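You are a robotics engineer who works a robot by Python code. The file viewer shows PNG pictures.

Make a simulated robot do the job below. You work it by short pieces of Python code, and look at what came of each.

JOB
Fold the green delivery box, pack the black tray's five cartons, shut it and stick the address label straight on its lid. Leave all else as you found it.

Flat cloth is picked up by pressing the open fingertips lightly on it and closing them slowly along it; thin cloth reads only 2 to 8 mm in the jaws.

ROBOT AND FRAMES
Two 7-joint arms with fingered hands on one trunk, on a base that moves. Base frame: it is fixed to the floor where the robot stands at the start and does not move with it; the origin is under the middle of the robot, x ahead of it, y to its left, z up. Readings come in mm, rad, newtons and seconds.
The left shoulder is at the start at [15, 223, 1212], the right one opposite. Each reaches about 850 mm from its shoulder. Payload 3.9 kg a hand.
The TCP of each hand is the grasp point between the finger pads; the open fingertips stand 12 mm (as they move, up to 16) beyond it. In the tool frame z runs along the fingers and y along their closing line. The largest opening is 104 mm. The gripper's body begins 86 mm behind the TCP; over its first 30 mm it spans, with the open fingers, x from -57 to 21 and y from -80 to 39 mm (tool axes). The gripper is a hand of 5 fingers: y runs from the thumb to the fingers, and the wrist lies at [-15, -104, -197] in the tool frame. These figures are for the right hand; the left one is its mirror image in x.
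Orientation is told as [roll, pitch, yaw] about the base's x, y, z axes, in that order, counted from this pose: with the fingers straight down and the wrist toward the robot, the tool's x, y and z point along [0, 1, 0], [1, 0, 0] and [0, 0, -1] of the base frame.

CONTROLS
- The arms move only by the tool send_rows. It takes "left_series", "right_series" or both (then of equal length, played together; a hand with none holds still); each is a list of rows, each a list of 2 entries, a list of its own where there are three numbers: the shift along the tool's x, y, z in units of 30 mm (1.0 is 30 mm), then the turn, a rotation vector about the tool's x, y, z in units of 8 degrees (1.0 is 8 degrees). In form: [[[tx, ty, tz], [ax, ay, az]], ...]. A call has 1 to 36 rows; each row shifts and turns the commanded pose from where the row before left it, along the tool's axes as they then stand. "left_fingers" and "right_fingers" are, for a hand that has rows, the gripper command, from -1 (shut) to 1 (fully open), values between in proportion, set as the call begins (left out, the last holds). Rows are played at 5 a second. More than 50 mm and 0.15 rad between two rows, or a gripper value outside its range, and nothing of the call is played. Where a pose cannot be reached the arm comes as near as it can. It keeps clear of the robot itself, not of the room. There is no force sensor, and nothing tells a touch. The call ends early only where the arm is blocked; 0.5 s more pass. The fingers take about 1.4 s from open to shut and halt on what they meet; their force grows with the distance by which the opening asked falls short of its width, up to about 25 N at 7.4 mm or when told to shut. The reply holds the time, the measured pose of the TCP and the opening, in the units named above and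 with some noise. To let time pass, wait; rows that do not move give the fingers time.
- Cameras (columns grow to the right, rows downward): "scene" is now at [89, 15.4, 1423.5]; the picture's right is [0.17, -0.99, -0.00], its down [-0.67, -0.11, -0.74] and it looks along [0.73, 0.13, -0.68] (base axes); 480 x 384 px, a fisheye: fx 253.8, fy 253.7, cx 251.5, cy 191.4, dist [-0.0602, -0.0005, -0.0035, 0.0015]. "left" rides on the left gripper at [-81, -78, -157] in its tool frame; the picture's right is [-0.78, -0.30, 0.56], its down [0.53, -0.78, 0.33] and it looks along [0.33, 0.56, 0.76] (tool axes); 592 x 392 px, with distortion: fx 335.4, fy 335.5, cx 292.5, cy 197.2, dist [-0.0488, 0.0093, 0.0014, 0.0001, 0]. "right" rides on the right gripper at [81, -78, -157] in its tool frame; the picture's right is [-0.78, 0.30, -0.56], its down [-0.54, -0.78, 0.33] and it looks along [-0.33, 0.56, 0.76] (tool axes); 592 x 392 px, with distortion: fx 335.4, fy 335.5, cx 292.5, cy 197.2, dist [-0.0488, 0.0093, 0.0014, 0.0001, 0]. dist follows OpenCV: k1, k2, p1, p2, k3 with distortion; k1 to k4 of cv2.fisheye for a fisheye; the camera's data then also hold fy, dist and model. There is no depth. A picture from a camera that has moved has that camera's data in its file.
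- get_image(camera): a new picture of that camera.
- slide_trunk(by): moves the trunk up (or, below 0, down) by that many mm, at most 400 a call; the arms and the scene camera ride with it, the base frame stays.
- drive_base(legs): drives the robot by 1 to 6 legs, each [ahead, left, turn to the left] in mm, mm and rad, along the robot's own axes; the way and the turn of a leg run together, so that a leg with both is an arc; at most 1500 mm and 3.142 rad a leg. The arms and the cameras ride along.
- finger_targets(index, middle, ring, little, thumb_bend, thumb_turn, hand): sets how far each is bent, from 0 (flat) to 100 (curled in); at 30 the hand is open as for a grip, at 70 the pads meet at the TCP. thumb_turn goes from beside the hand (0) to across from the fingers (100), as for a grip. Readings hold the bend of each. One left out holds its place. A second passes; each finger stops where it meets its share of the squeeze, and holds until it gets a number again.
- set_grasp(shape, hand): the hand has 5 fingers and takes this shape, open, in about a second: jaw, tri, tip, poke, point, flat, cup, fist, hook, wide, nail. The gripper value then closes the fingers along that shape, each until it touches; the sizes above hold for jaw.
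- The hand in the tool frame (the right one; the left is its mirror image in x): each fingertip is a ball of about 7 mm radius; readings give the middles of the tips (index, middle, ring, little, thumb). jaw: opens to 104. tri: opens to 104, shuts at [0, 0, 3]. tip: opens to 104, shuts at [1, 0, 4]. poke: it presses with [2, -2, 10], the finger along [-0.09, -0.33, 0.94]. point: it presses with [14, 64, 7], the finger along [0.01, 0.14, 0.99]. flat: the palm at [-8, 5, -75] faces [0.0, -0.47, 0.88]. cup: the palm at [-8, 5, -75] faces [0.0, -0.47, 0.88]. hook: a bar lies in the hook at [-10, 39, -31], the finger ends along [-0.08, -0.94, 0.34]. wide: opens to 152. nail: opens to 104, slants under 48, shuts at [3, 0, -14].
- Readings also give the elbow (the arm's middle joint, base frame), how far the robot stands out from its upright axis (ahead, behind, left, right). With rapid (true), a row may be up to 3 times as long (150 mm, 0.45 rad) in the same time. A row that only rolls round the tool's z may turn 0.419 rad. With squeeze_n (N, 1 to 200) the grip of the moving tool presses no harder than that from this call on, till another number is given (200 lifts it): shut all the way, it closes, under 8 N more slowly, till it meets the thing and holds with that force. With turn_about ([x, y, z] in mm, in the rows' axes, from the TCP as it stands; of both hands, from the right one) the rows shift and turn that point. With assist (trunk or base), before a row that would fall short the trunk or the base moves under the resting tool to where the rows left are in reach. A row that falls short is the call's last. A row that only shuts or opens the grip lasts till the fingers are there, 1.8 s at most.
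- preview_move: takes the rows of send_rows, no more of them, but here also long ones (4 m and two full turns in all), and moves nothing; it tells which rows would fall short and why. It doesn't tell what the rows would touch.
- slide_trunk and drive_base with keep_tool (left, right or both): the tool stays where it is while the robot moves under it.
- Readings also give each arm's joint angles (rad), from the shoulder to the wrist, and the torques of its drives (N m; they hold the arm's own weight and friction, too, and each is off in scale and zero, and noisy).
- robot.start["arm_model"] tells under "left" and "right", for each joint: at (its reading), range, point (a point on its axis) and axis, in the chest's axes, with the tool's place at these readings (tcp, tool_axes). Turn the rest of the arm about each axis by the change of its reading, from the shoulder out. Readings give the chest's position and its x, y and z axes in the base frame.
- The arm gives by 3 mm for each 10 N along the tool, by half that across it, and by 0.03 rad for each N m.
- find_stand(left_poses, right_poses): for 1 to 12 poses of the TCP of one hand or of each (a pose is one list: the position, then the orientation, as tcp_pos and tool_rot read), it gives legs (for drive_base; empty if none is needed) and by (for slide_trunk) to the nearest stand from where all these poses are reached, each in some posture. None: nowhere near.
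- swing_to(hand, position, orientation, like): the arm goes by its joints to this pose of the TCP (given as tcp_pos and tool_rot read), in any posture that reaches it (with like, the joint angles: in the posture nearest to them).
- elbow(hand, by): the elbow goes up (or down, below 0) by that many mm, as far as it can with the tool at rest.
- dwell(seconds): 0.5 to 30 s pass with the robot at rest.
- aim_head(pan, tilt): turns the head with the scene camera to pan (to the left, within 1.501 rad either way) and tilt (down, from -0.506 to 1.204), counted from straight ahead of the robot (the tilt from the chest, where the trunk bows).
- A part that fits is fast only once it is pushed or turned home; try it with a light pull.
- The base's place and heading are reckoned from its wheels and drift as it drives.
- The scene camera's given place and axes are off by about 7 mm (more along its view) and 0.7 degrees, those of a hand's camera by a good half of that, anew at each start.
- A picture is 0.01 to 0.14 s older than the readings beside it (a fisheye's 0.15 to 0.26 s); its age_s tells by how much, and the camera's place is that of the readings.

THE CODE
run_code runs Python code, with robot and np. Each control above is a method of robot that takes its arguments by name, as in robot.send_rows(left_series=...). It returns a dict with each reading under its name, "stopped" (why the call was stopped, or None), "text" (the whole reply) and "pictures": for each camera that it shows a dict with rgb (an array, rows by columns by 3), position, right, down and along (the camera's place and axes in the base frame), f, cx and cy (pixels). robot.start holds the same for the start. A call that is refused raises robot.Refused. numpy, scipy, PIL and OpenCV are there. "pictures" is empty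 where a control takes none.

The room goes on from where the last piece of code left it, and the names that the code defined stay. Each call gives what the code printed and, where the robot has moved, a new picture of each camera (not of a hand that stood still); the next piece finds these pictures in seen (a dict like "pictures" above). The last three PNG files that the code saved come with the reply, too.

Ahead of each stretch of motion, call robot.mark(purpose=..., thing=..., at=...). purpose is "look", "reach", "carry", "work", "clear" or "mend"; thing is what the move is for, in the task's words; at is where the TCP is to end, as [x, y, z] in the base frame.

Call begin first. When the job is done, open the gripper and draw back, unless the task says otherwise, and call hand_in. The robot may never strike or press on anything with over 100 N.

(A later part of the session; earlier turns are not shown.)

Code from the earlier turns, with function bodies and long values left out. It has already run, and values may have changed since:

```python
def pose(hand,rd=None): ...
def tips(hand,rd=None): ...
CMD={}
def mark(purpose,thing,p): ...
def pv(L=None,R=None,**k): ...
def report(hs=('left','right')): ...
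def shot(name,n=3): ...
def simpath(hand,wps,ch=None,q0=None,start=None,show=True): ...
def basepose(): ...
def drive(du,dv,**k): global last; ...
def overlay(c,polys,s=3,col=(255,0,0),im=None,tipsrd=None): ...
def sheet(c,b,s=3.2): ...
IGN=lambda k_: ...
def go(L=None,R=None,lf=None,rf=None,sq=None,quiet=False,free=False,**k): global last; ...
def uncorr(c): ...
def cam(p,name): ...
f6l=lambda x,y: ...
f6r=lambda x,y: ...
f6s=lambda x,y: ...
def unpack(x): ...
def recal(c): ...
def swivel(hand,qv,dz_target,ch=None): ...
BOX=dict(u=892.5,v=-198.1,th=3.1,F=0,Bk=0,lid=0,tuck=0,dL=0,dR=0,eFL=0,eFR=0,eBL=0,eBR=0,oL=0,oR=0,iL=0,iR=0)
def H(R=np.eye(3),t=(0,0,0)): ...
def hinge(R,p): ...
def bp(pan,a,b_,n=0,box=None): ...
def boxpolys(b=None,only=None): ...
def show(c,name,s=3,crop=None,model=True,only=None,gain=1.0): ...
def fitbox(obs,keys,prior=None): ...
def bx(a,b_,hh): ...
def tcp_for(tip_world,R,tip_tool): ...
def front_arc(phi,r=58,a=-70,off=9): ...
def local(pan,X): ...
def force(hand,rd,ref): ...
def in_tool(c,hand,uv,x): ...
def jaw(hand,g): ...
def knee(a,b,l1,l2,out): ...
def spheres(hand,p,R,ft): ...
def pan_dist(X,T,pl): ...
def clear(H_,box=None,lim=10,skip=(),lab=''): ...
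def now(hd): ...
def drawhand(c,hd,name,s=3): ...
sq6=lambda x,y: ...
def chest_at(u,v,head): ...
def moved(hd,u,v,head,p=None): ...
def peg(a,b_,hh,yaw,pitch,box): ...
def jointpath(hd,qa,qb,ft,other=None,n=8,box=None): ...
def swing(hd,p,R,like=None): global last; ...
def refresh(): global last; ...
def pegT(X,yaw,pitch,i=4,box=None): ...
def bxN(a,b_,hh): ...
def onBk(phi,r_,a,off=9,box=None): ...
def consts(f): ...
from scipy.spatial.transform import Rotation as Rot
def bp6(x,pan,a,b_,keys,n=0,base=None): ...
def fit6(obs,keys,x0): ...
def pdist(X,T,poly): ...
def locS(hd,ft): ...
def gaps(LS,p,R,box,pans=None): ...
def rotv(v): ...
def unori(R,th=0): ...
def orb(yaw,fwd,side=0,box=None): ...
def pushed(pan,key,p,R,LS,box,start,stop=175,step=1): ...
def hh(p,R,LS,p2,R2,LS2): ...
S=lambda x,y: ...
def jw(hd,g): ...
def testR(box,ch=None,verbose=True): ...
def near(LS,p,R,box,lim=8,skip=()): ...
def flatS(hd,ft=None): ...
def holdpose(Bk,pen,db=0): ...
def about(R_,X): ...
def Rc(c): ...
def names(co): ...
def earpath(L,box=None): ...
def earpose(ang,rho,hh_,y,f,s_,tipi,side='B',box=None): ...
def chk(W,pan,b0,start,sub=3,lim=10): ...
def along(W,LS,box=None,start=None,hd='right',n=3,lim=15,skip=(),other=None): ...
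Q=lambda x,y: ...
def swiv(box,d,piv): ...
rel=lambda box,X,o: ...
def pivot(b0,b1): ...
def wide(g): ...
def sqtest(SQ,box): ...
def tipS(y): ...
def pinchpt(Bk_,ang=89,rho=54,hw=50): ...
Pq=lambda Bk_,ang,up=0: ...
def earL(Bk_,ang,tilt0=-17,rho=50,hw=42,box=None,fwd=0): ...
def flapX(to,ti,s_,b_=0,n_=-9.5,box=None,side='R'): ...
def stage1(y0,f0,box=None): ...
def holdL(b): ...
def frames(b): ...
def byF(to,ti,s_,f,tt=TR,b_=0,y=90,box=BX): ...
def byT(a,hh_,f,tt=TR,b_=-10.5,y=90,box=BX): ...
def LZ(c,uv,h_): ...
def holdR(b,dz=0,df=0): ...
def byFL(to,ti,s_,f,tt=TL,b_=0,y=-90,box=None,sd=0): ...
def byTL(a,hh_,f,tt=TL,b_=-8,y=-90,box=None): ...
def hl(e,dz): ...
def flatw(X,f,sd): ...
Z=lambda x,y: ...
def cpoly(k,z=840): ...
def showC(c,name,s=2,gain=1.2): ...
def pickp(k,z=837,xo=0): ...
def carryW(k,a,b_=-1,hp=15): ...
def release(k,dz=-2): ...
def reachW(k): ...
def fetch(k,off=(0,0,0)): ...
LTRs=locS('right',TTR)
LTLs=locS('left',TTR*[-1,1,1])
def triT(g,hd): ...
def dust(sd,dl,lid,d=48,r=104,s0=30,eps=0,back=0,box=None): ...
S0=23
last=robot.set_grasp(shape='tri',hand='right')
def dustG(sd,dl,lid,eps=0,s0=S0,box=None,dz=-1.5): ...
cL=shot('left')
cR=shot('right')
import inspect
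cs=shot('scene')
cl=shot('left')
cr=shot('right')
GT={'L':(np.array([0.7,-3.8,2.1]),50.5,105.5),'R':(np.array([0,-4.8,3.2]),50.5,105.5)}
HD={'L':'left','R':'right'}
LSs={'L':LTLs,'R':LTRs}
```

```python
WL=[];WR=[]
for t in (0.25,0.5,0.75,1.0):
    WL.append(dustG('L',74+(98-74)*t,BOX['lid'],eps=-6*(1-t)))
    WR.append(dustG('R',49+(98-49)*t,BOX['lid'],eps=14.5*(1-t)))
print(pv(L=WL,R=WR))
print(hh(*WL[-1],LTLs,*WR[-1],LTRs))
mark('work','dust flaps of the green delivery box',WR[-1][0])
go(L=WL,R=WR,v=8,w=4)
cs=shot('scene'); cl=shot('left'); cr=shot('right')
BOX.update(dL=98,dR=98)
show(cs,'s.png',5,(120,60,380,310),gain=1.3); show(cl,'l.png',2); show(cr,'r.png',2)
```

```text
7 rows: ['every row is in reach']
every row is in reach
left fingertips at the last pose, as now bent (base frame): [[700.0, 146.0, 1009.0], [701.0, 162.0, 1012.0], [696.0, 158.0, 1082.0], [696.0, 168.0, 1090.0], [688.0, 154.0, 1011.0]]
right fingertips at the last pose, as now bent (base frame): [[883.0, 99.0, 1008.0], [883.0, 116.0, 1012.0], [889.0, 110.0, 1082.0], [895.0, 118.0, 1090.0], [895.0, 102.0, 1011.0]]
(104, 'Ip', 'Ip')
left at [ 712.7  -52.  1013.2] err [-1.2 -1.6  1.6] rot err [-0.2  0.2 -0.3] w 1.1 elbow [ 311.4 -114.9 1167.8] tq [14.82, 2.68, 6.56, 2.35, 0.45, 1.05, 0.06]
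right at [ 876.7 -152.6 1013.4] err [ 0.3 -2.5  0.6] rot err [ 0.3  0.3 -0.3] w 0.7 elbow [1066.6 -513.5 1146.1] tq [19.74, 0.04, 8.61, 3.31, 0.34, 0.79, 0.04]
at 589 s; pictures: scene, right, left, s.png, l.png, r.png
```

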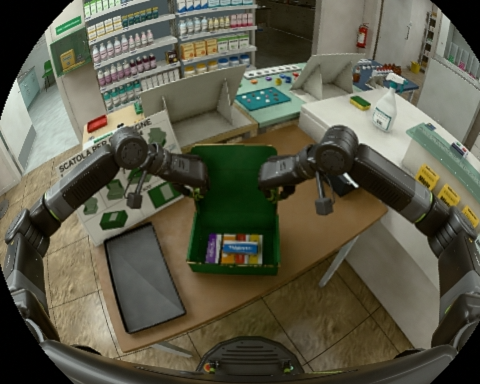

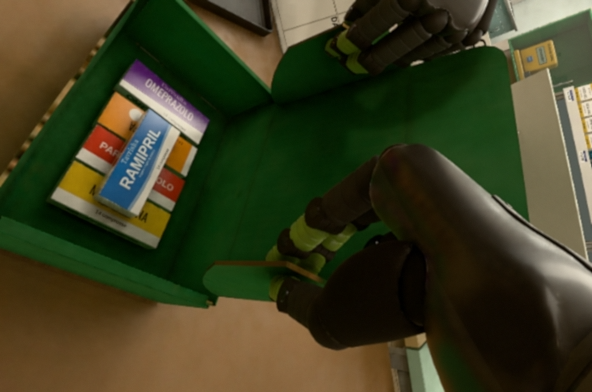

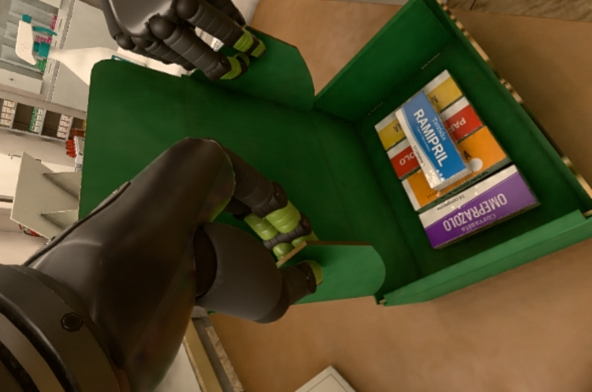

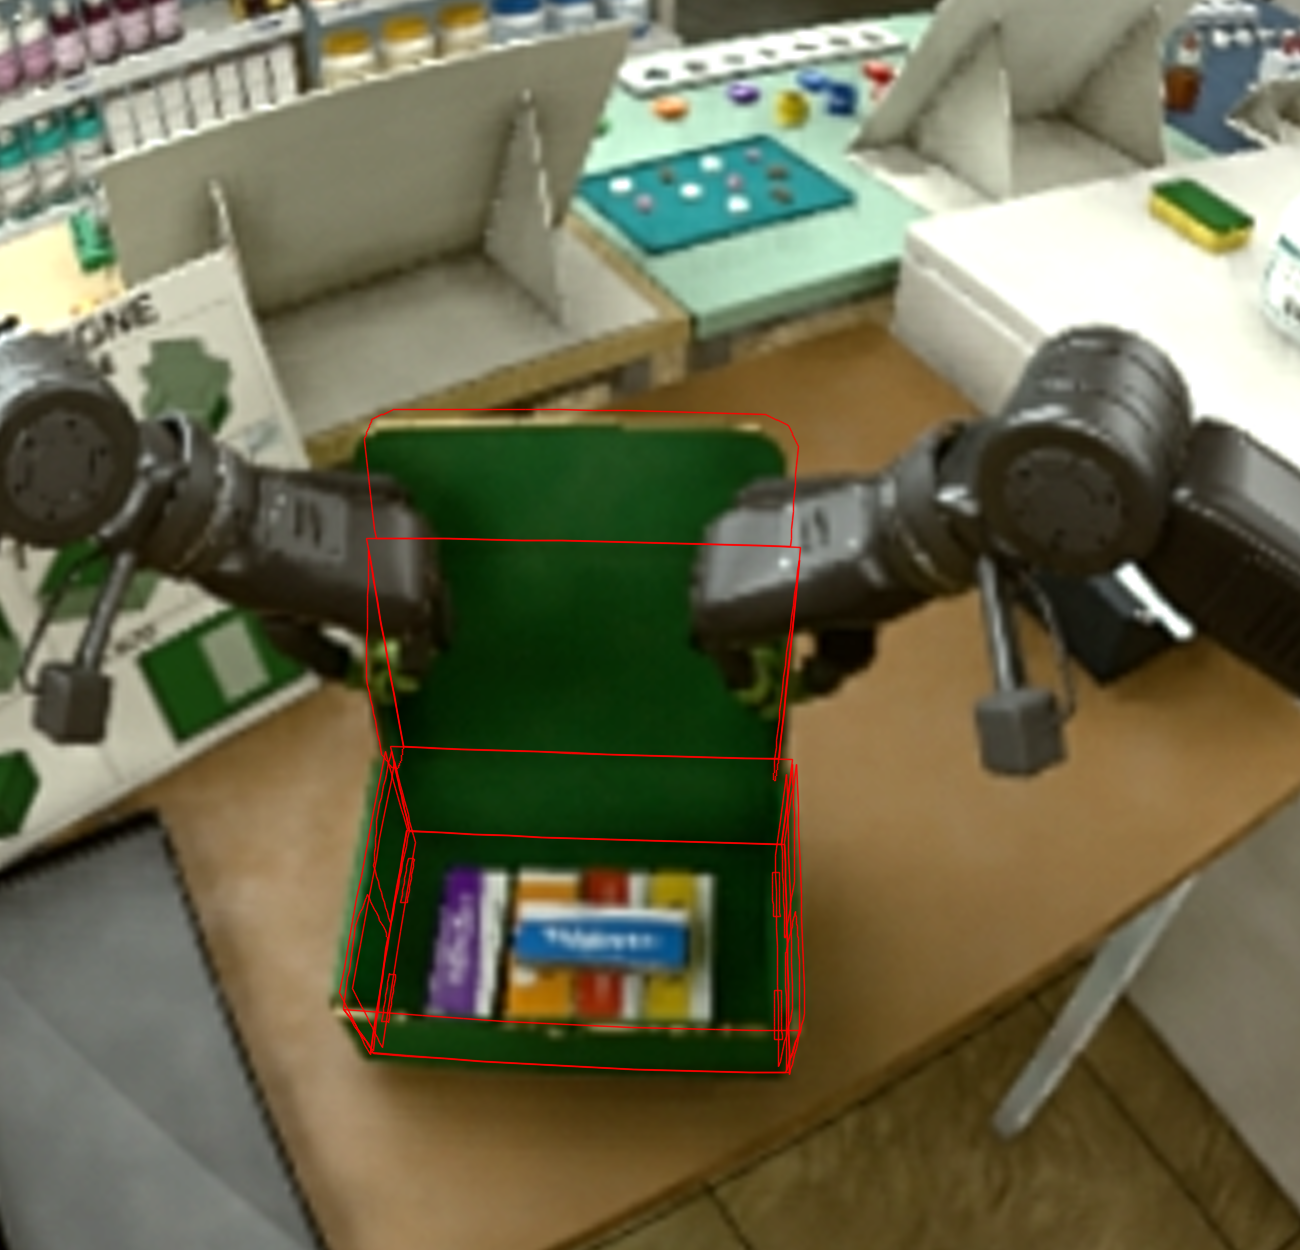

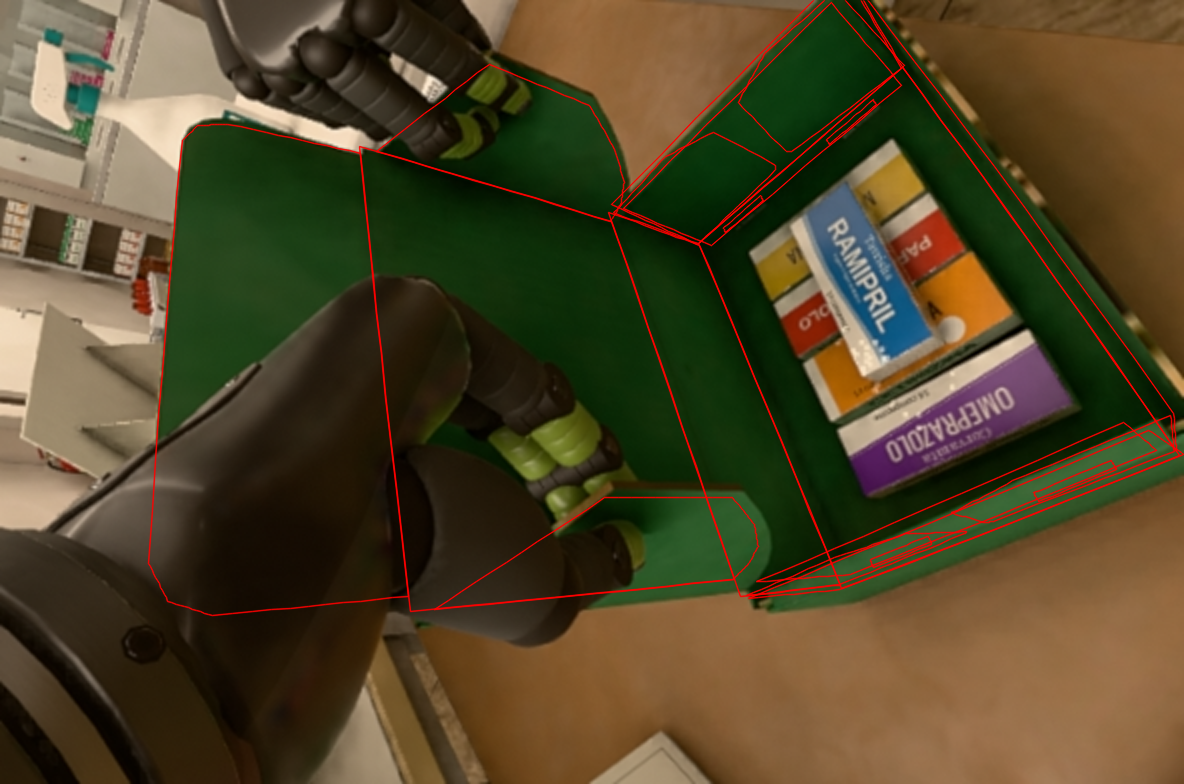

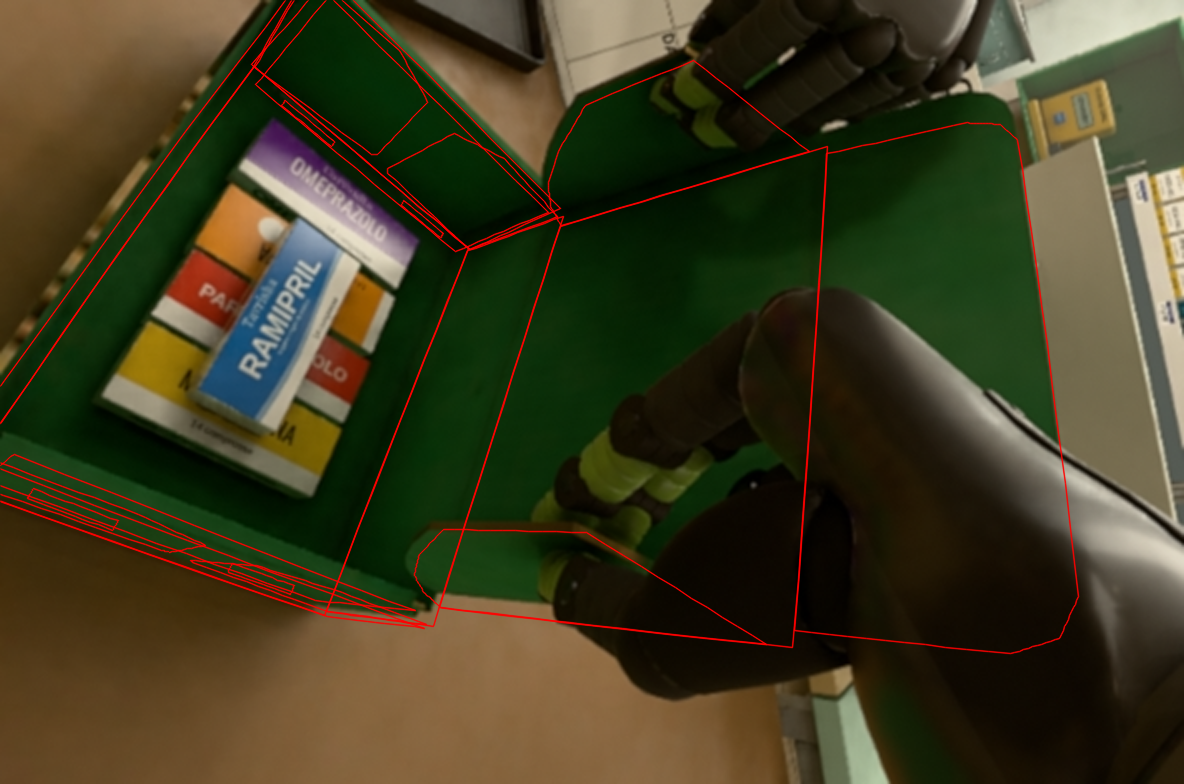

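```python
show(cl,'l.png',4,(230,0,592,330),model=False,gain=1.6); show(cr,'r.png',4,(0,0,370,330),model=False,gain=1.8); show(cs,'s.png',8,(170,130,300,290),model=False,gain=1.8)
```

```text
at 589 s; pictures: l.png, r.png, s.png
```

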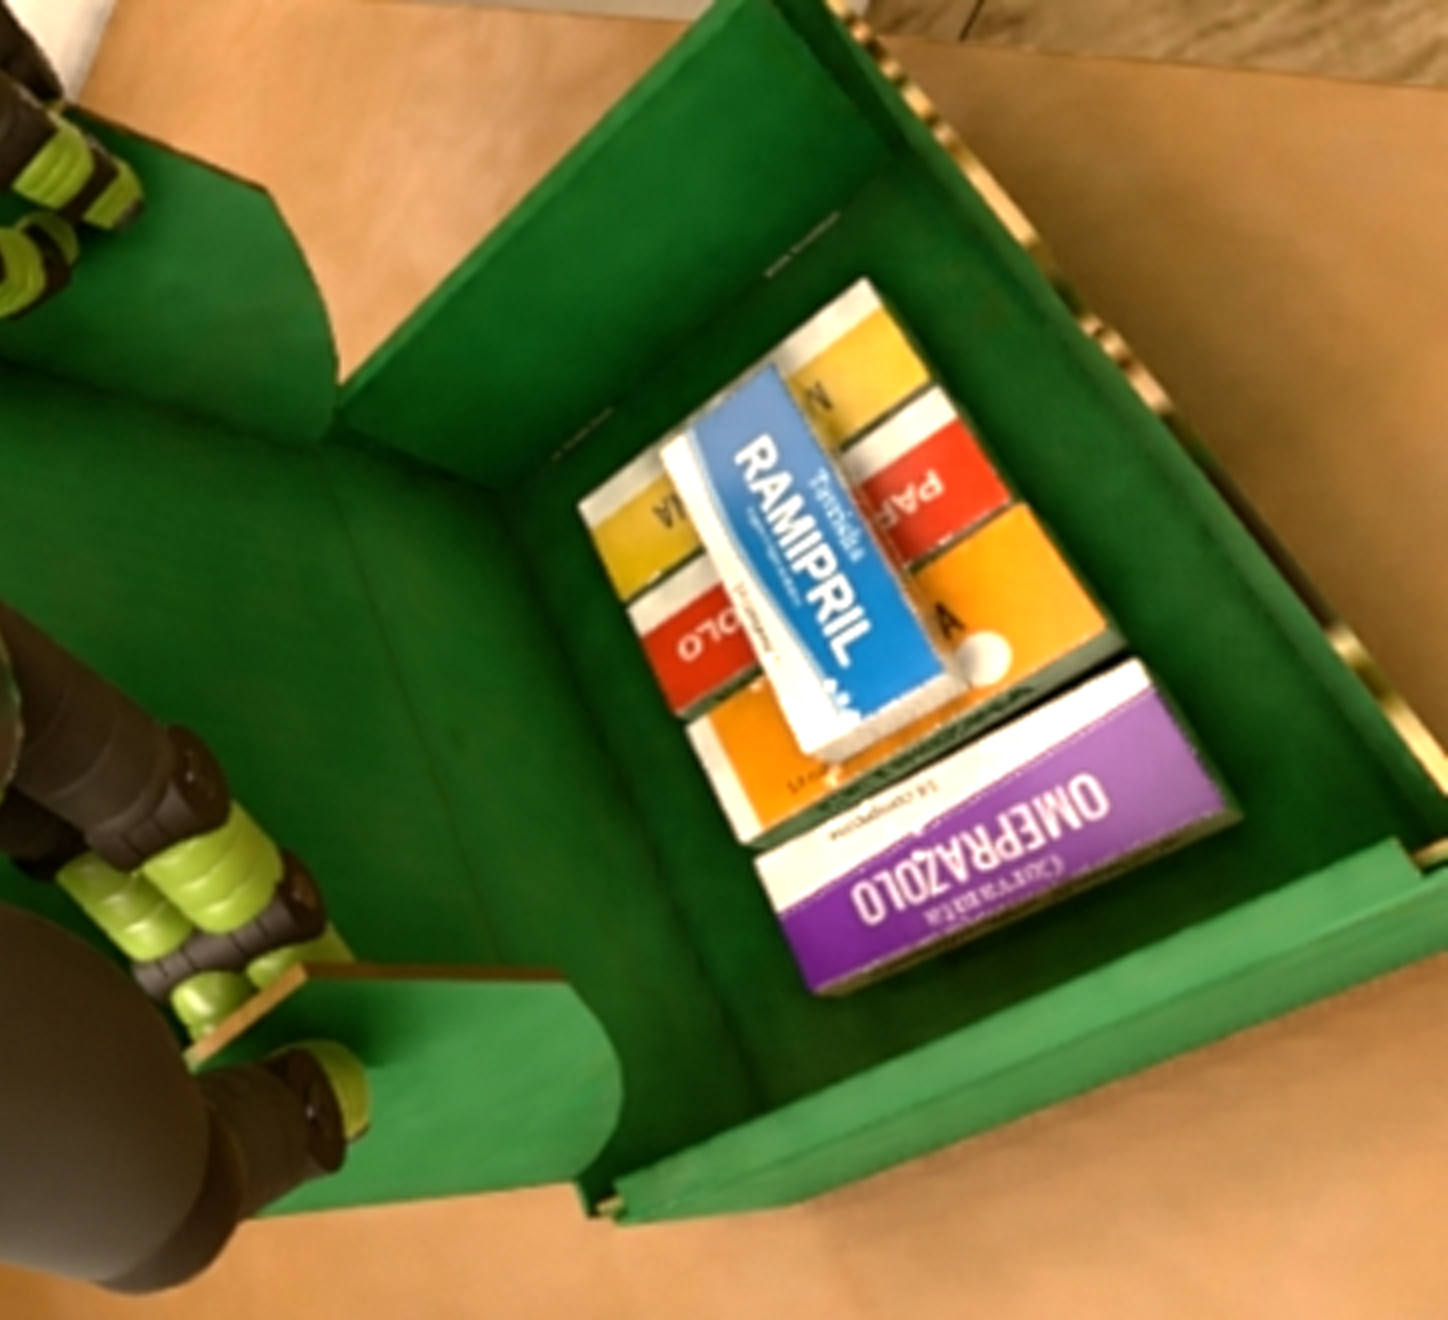

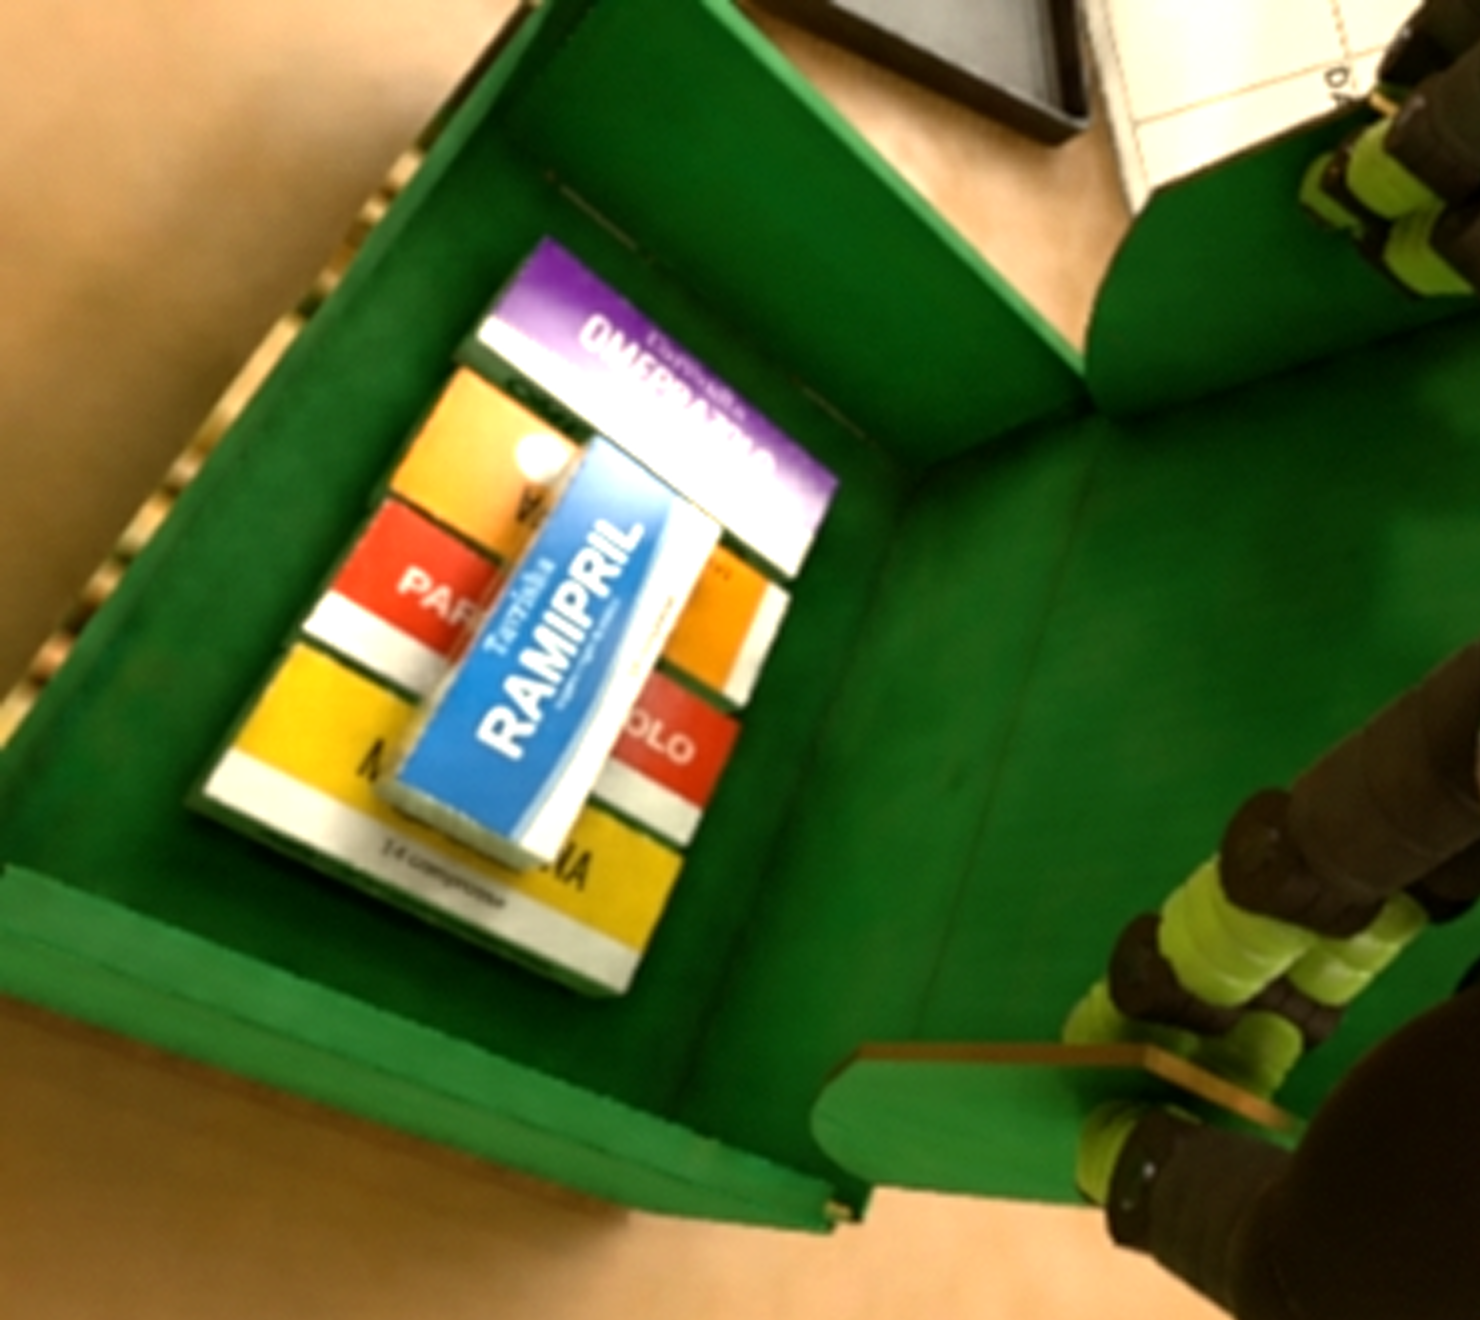

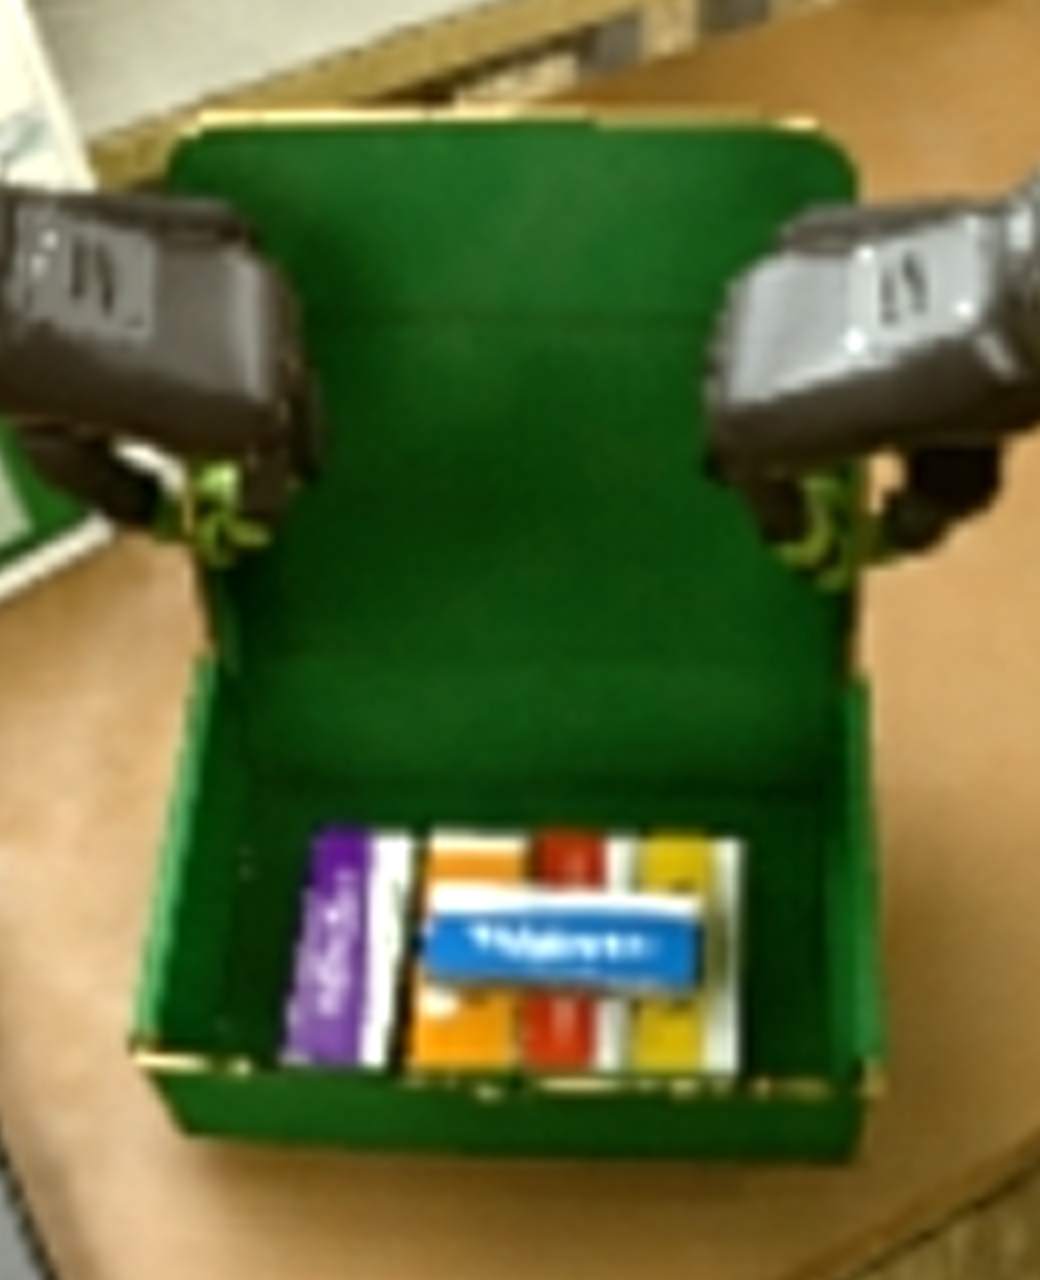

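```python
def CZ(s,x0,y0): return lambda x,y:np.array([(x+.5)/s-.5+x0,(y+.5)/s-.5+y0])
zl=CZ(4,230,0); zr=CZ(4,0,0); zs=CZ(8,170,130)
obs=[(cl,'dL',-174,270.4,zl(305,972)),(cl,'dL',-174,218.3,zl(563,975)),(cl,'dR',174,218.3,zl(268,190)),
(cr,'dR',174,270.4,zr(1147,1055)),(cr,'dR',174,218.3,zr(860,1053)),(cr,'dL',-174,218.3,zr(1153,190)),
(cl,'lid',-106.8,156,zl(582,1178)),(cr,'lid',106.8,156,zr(868,1182)),
(cl,'oL',-196,77.4,zl(615,1215)),(cr,'oR',196,77.4,zr(828,1225)),
(cl,'iL',-198,-73,zl(1398,845)),(cr,'iR',198,-73,zr(8,872)),
(cs,'F',-114.5,-152,zs(135,1055)),(cs,'F',114.5,-152,zs(880,1085)),(cs,'base',-115,-77,zs(185,1135)),(cs,'base',115,-77,zs(855,1162)),
(cs,'tuck',-86,374,zs(205,120)),(cs,'tuck',86,374,zs(812,125))]
B0=dict(BOX)
fitbox(obs,['u','v','th','dL','dR','lid','F','tuck'])
print((np.linalg.inv(frames(B0)['base'])@frames(BOX)['base'])[:3,3])
for sd in 'LR':
    p,R_=pose(HD[sd]); c=GT[sd][0]; X=p+R_@c
    print(sd,'pinch centre in lid frame',local('lid',X),'in flap frame',local('d'+sd,X))
show(cl,'l.png',4,(230,0,592,330),gain=1.6); show(cr,'r.png',4,(0,0,370,330),gain=1.8); show(cs,'s.png',8,(170,130,300,290),gain=1.8)
```

```text
{'u': 765.3, 'v': -140.7, 'th': -31.1, 'dL': 103.3, 'dR': 93.0, 'lid': -3.0, 'F': 88.0, 'tuck': 1.9} res [ 0.8 -0.   0.9 -0.2  0.7  0.1  0.8  0.7  0.3 -0.3  0.6  1.  -0.6 -1.5  0.6 -0.3 -0.5 -1.3  2.4 -0.8 -0.7 -0.5 -0.9 -1.4  0.2  0.1 -1.6 -0.1 -0.3  1.2 -0.9
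  1.2 -0.5  0.  -0.9 -0.1]
[-4.6 -6.3  0. ]
L pinch centre in lid frame [-94.8 260.8  45.7] in flap frame [-154.   260.8    1.1]
R pinch centre in lid frame [106.4 259.5  47.7] in flap frame [154.4 259.5  -2.1]
at 589 s; pictures: l.png, r.png, s.png
```

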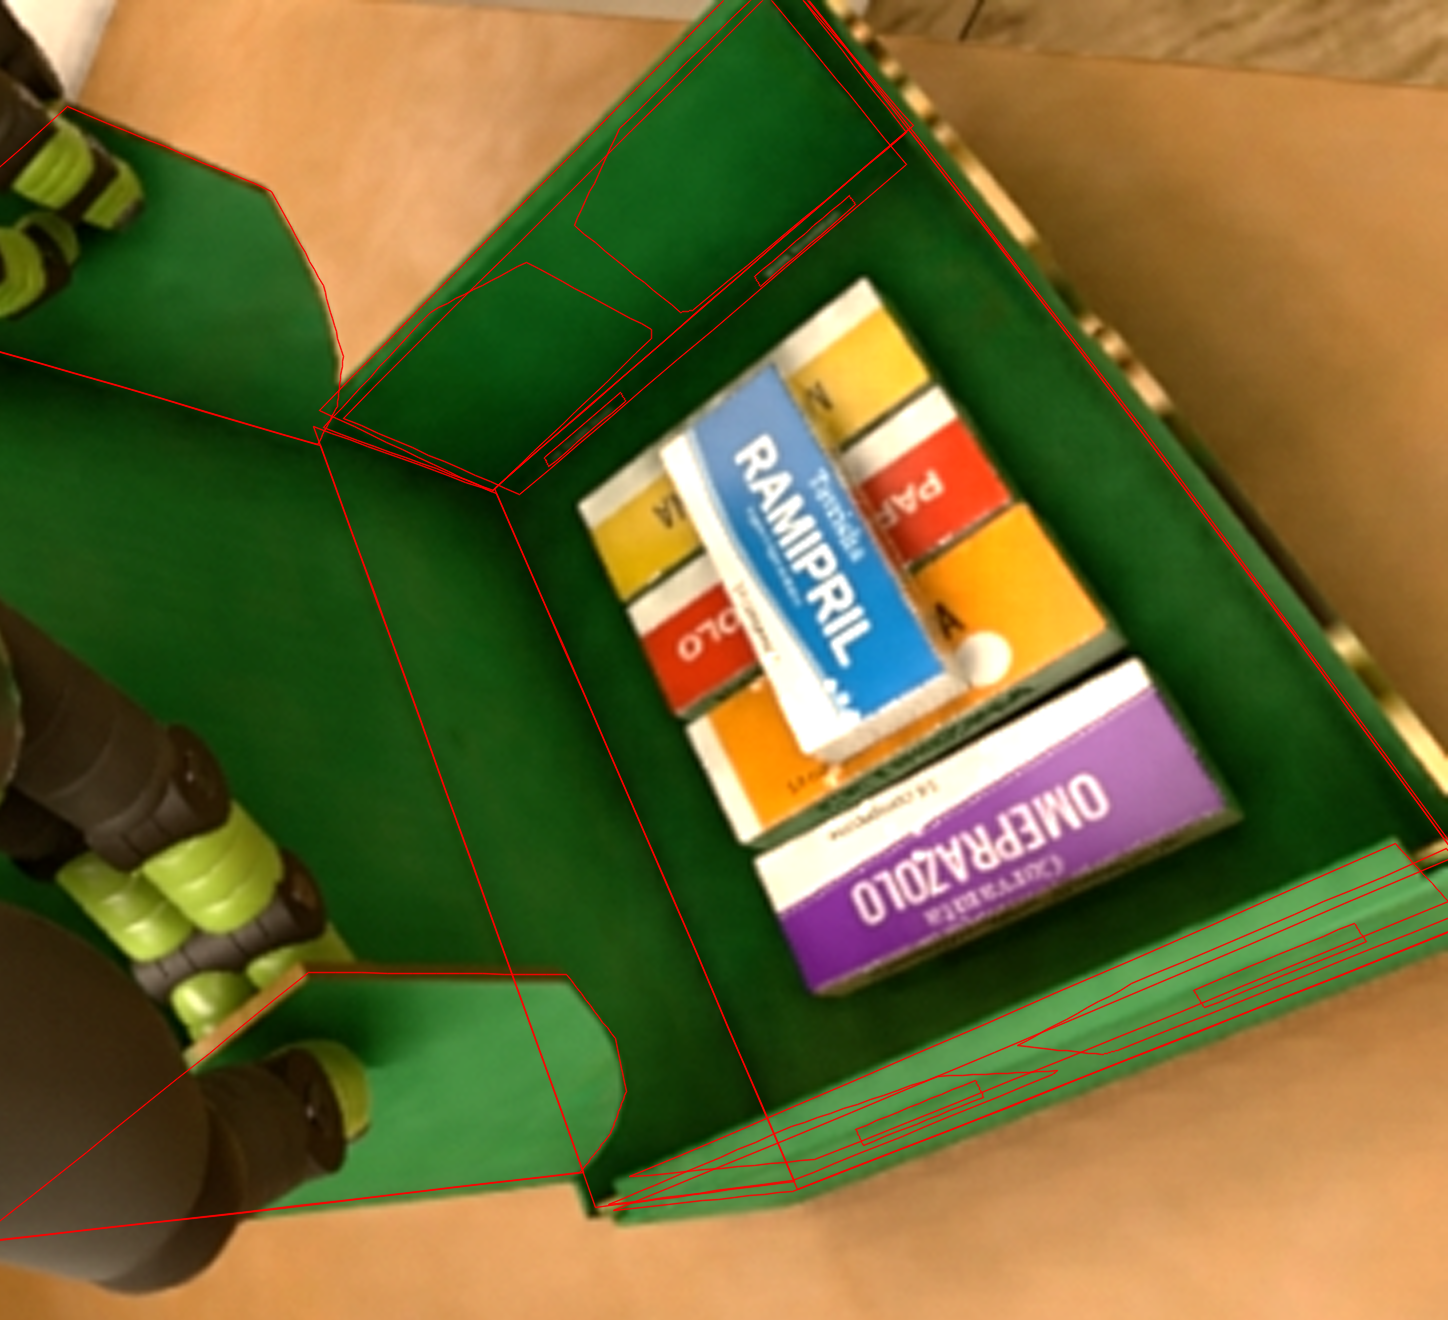

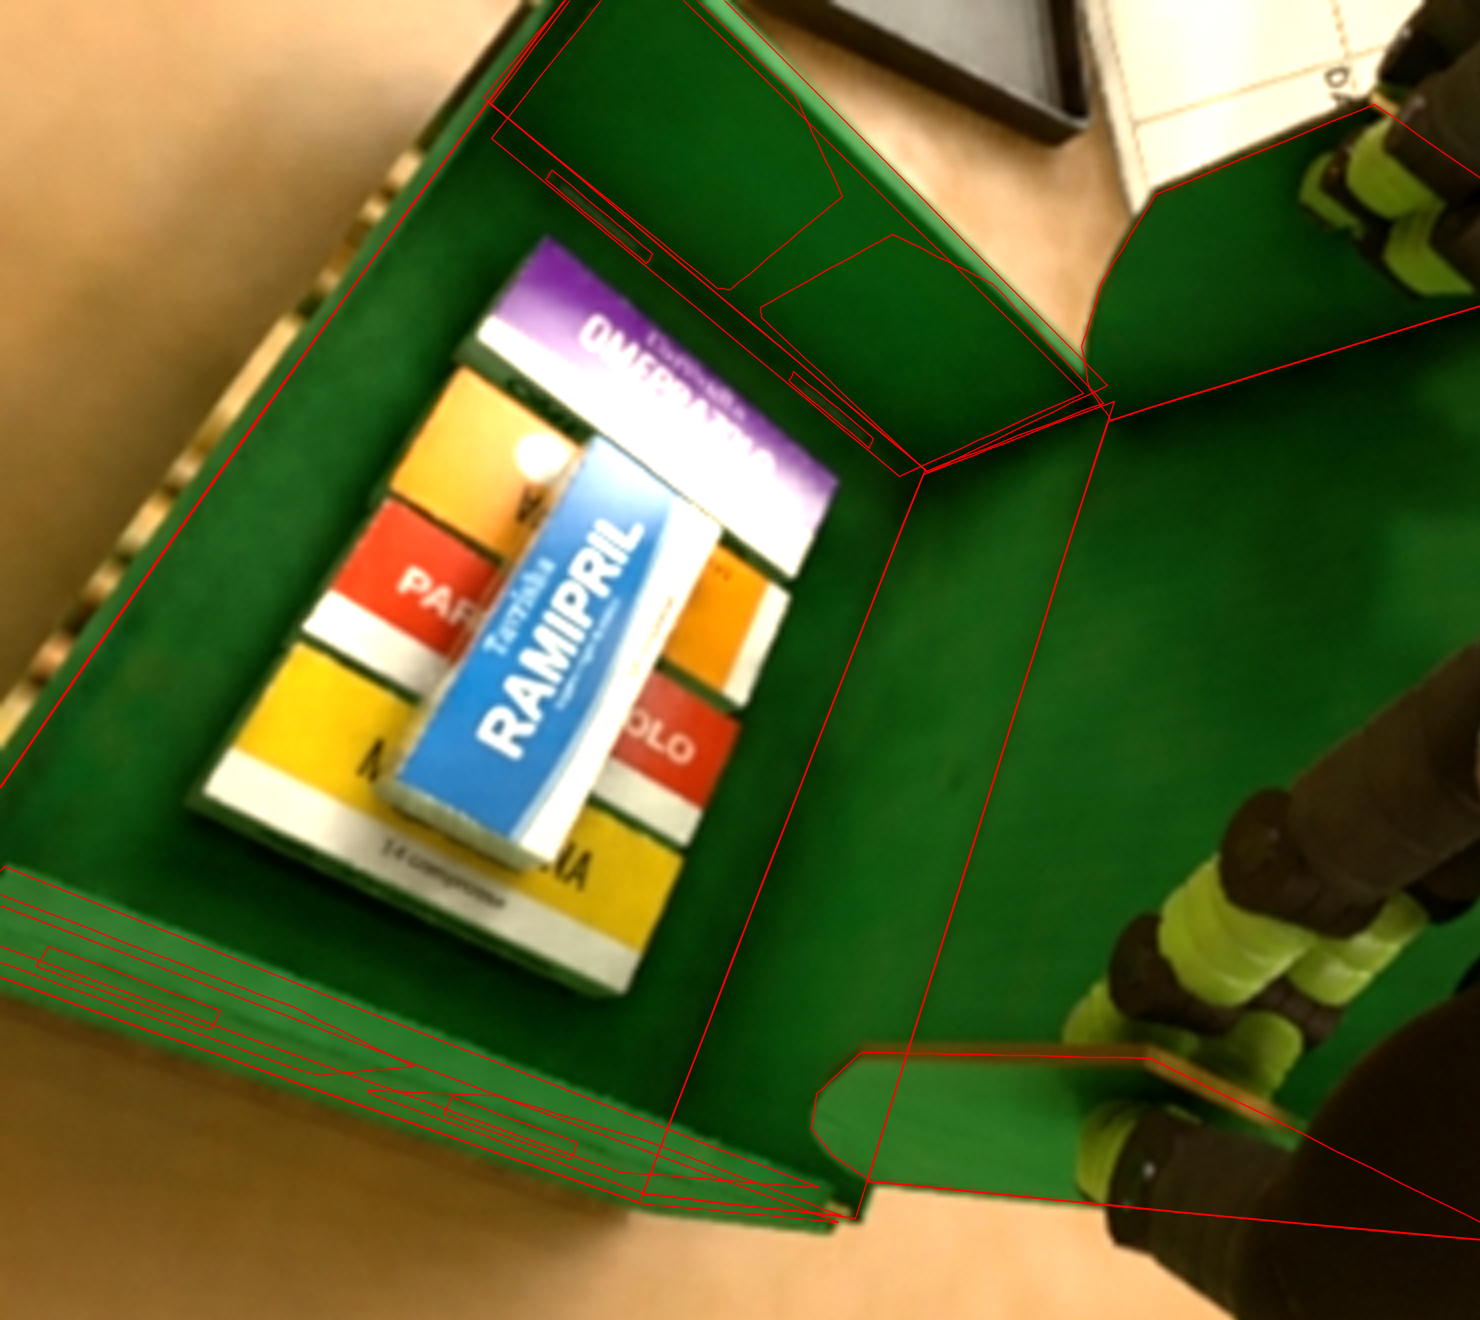

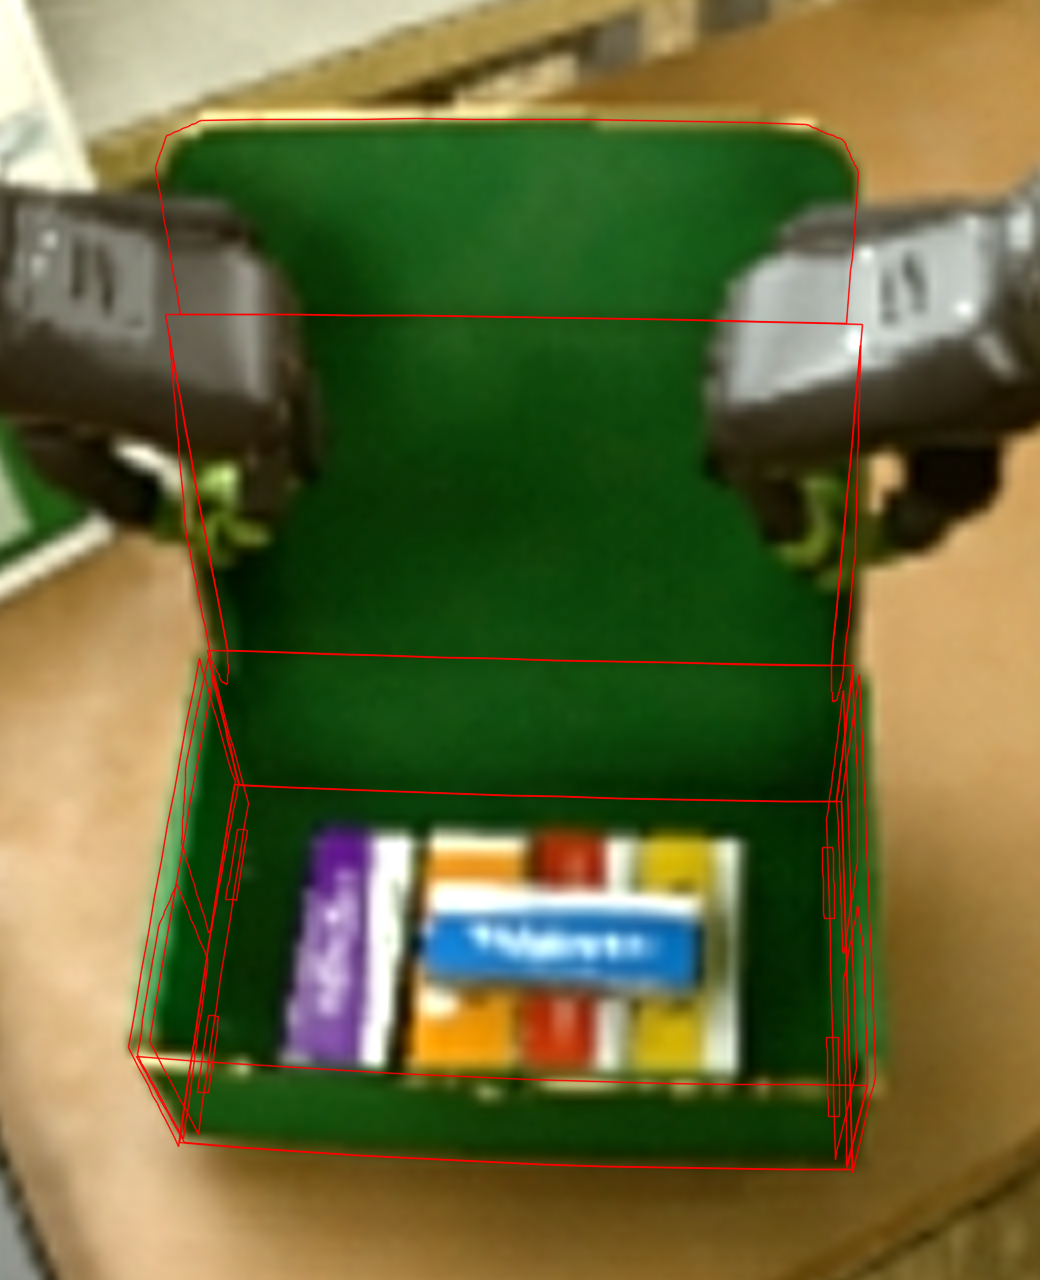

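```python
BOX['F']=86
def lidrot(sd,lid,da=0,box=None,base=None):
    b0=box or BOX; T0=frames(b0)['lid']; T1=frames(dict(b0,lid=lid))['lid']; M=T1@np.linalg.inv(T0)
    p,R_,e=base[sd]; return (M@np.r_[p,1])[:3]+T0[:3,0]*da-e, M[:3,:3]@R_
BASE={sd:(pose(HD[sd])[0],CMD[HD[sd]][1],(pose(HD[sd])[0]-CMD[HD[sd]][0])) for sd in 'LR'}
print({sd:BASE[sd][2] for sd in 'LR'})
angs=[5,13,21,29,37,45,53]
WL=[lidrot('L',x,0,base=BASE) for x in angs]; WR=[lidrot('R',x,-min(2,(x+3)/8),base=BASE) for x in angs]
print(pv(L=WL,R=WR))
for x,a_,b_ in zip(angs,WL,WR):
    bb=dict(BOX,lid=x); print(x,near(LTLs,*a_,bb,25,skip=('dL',)),near(LTRs,*b_,bb,25,skip=('dR',)))
simpath('left',WL[-1:]); simpath('right',WR[-1:])
print(LTLs[2][:], LTLs[1])
```

```text
{'L': array([-1.2, -1.6,  1.6]), 'R': array([ 0.3, -2.5,  0.6])}
11 rows: ['every row is in reach']
every row is in reach
left fingertips at the last pose, as now bent (base frame): [[682.0, 77.0, 929.0], [680.0, 81.0, 943.0], [660.0, 24.0, 979.0], [657.0, 24.0, 992.0], [668.0, 81.0, 934.0]]
right fingertips at the last pose, as now bent (base frame): [[861.0, 32.0, 925.0], [862.0, 38.0, 942.0], [852.0, -23.0, 977.0], [855.0, -25.0, 990.0], [873.0, 30.0, 931.0]]
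5 {'lid': (15.5, 'Lp'), 'tuck': (12.0, 'Lp')} {'lid': (17.0, 'Lp'), 'tuck': (13.0, 'Lp')}
13 {'lid': (15.6, 'Lp'), 'tuck': (12.2, 'Lp')} {'lid': (17.0, 'Lp'), 'tuck': (13.2, 'Lp')}
21 {'lid': (15.8, 'Lp'), 'tuck': (12.5, 'Lp')} {'lid': (17.0, 'Lp'), 'tuck': (13.3, 'Lp')}
29 {'lid': (16.0, 'Lp'), 'tuck': (12.8, 'Lp')} {'lid': (17.0, 'Lp'), 'tuck': (13.5, 'Lp')}
37 {'lid': (16.2, 'Lp'), 'tuck': (13.2, 'Lp')} {'lid': (17.1, 'Lp'), 'tuck': (13.7, 'Lp')}
45 {'lid': (16.5, 'Lp'), 'tuck': (13.5, 'Lp')} {'lid': (17.2, 'Lp'), 'tuck': (13.9, 'Lp')}
53 {'lid': (16.8, 'Lp'), 'tuck': (13.9, 'Lp'), 'tray': (22, 'cam')} {'lid': (17.4, 'Lp'), 'tuck': (14.2, 'Lp'), 'oR': (24.5, 'Ttip')}
left [ 673.3 -117.7  934.8] err 0/0 worst 0 elbow [ 200. -303. 1038.] wrist [ 493. -233.  999.] q [-0.09, 0.81, -0.67, 2.13, -0.55, -0.25, -0.19]
right [ 834.3 -216.   934.7] err 0/0 worst 0 elbow [ 987. -679. 1016.] wrist [ 815. -430.  997.] q [0.19, 0.69, -1.08, 2.12, -0.78, -0.61, 0.03]
['Ip' 'Ip' 'Ip' 'Ip' 'Ip' 'Ip' 'Ip' 'Ip' 'Ip' 'Ip' 'Ip' 'Id' 'Id' 'Id' 'Id' 'Id' 'Id' 'Id' 'Id' 'Id' 'Itip' 'palm' 'palm' 'palm' 'palm' 'palm' 'palm' 'palm'
 'palm' 'palm' 'palm' 'Mp' 'Mp' 'Mp' 'Mp' 'Mp' 'Mp' 'Mp' 'Mp' 'Mp' 'Mp' 'Mp' 'Md' 'Md' 'Md' 'Md' 'Md' 'Md' 'Md' 'Md' 'Md' 'Md' 'Mtip' 'palm' 'palm' 'palm'
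 'palm' 'palm' 'palm' 'palm' 'palm' 'palm' 'palm' 'Rp' 'Rp' 'Rp' 'Rp' 'Rp' 'Rp' 'Rp' 'Rp' 'Rp' 'Rp' 'Rp' 'Rd' 'Rd' 'Rd' 'Rd' 'Rd' 'Rd' 'Rd' 'Rd' 'Rd' 'Rtip'
 'palm' 'palm' 'palm' 'palm' 'palm' 'palm' 'palm' 'palm' 'palm' 'palm' 'Lp' 'Lp' 'Lp' 'Lp' 'Lp' 'Lp' 'Lp' 'Lp' 'Lp' 'Ld' 'Ld' 'Ld' 'Ld' 'Ld' 'Ld' 'Ld' 'Ld'
 'Ltip' 'palm' 'palm' 'palm' 'palm' 'palm' 'palm' 'palm' 'palm' 'palm' 'palm' 'Tp' 'Tp' 'Tp' 'Tp' 'Tp' 'Tp' 'Tp' 'Tp' 'Td' 'Td' 'Td' 'Td' 'Td' 'Td' 'Td' 'Td'
 'Td' 'Td' 'Ttip' 'flange' 'flange' 'flange' 'flange' 'flange' 'wrist' 'cam' 'cam' 'cam' 'cam' 'cam' 'cam' 'cam' 'cam' 'cam' 'cam' 'cam' 'cam' 'cam' 'cam'
 'cam'] [10.   9.8  9.7  9.6  9.4  9.2  9.1  8.9  8.8  8.7  8.5  8.5  8.3  8.2  8.1  7.9  7.8  7.6  7.4  7.3  7.  13.  13.4 13.9 14.3 14.8 15.2 15.7 16.1 16.6 17.
 10.   9.8  9.7  9.6  9.4  9.2  9.1  8.9  8.8  8.7  8.5  8.5  8.4  8.2  8.1  8.   7.8  7.7  7.6  7.4  7.3  7.  13.  13.4 13.9 14.3 14.8 15.2 15.7 16.1 16.6
 17.  10.   9.8  9.7  9.6  9.4  9.2  9.1  8.9  8.8  8.7  8.5  8.5  8.3  8.2  8.1  7.9  7.8  7.6  7.4  7.3  7.  13.  13.4 13.9 14.3 14.8 15.2 15.7 16.1 16.6
 17.  10.   9.8  9.6  9.4  9.2  9.1  8.9  8.7  8.5  8.5  8.3  8.2  8.   7.8  7.6  7.5  7.3  7.  13.  13.4 13.9 14.3 14.8 15.2 15.7 16.1 16.6 17.  15.  14.6
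 14.1 13.7 13.3 12.9 12.4 12.  10.5 10.2  9.9  9.7  9.4  9.1  8.8  8.6  8.3  8.   7.5 33.  34.2 35.5 36.8 38.  55.  28.   9.   9.   9.   9.   9.   9.   9.
  9.   9.   9.   9.   9.   9.   9. ]
at 589 s; pictures: scene
```

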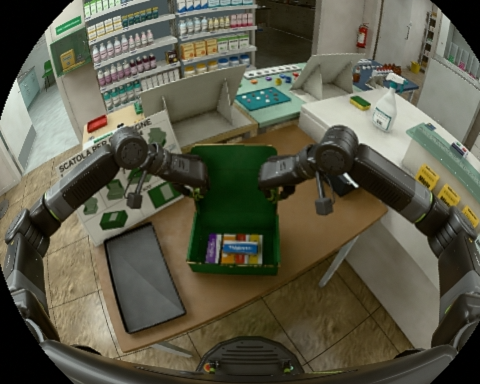

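```python
mark('work','lid of the green delivery box',WR[3][0])
go(L=WL[:4],R=WR[:4],v=12,w=4)
cs=shot('scene'); cl=shot('left'); cr=shot('right')
BOXa=dict(BOX); BOX.update(lid=29,dR=95)
show(cs,'s.png',6,(150,130,330,300),gain=1.5); show(cl,'l.png',2,gain=1.3); show(cr,'r.png',2,gain=1.4)
```

```text
left at [ 683.3 -101.8  980. ] err [-2.4 -4.7  2.9] rot err [-0.  -0.2 -0.6] w 1.1 elbow [ 221.5 -177.4 1130.4] tq [8.35, 6.12, 5.08, 3.03, -0.14, 0.95, 0.06]
right at [ 845.8 -197.3  980.7] err [-0.8 -1.7  3.2] rot err [ 0.5  0.1 -0.4] w 0.0 elbow [1049.  -600.  1080.4] tq [11.83, 1.45, 5.61, 4.74, -0.19, 0.7, 0.07]
at 591 s; pictures: scene, right, left, s.png, l.png, r.png
```

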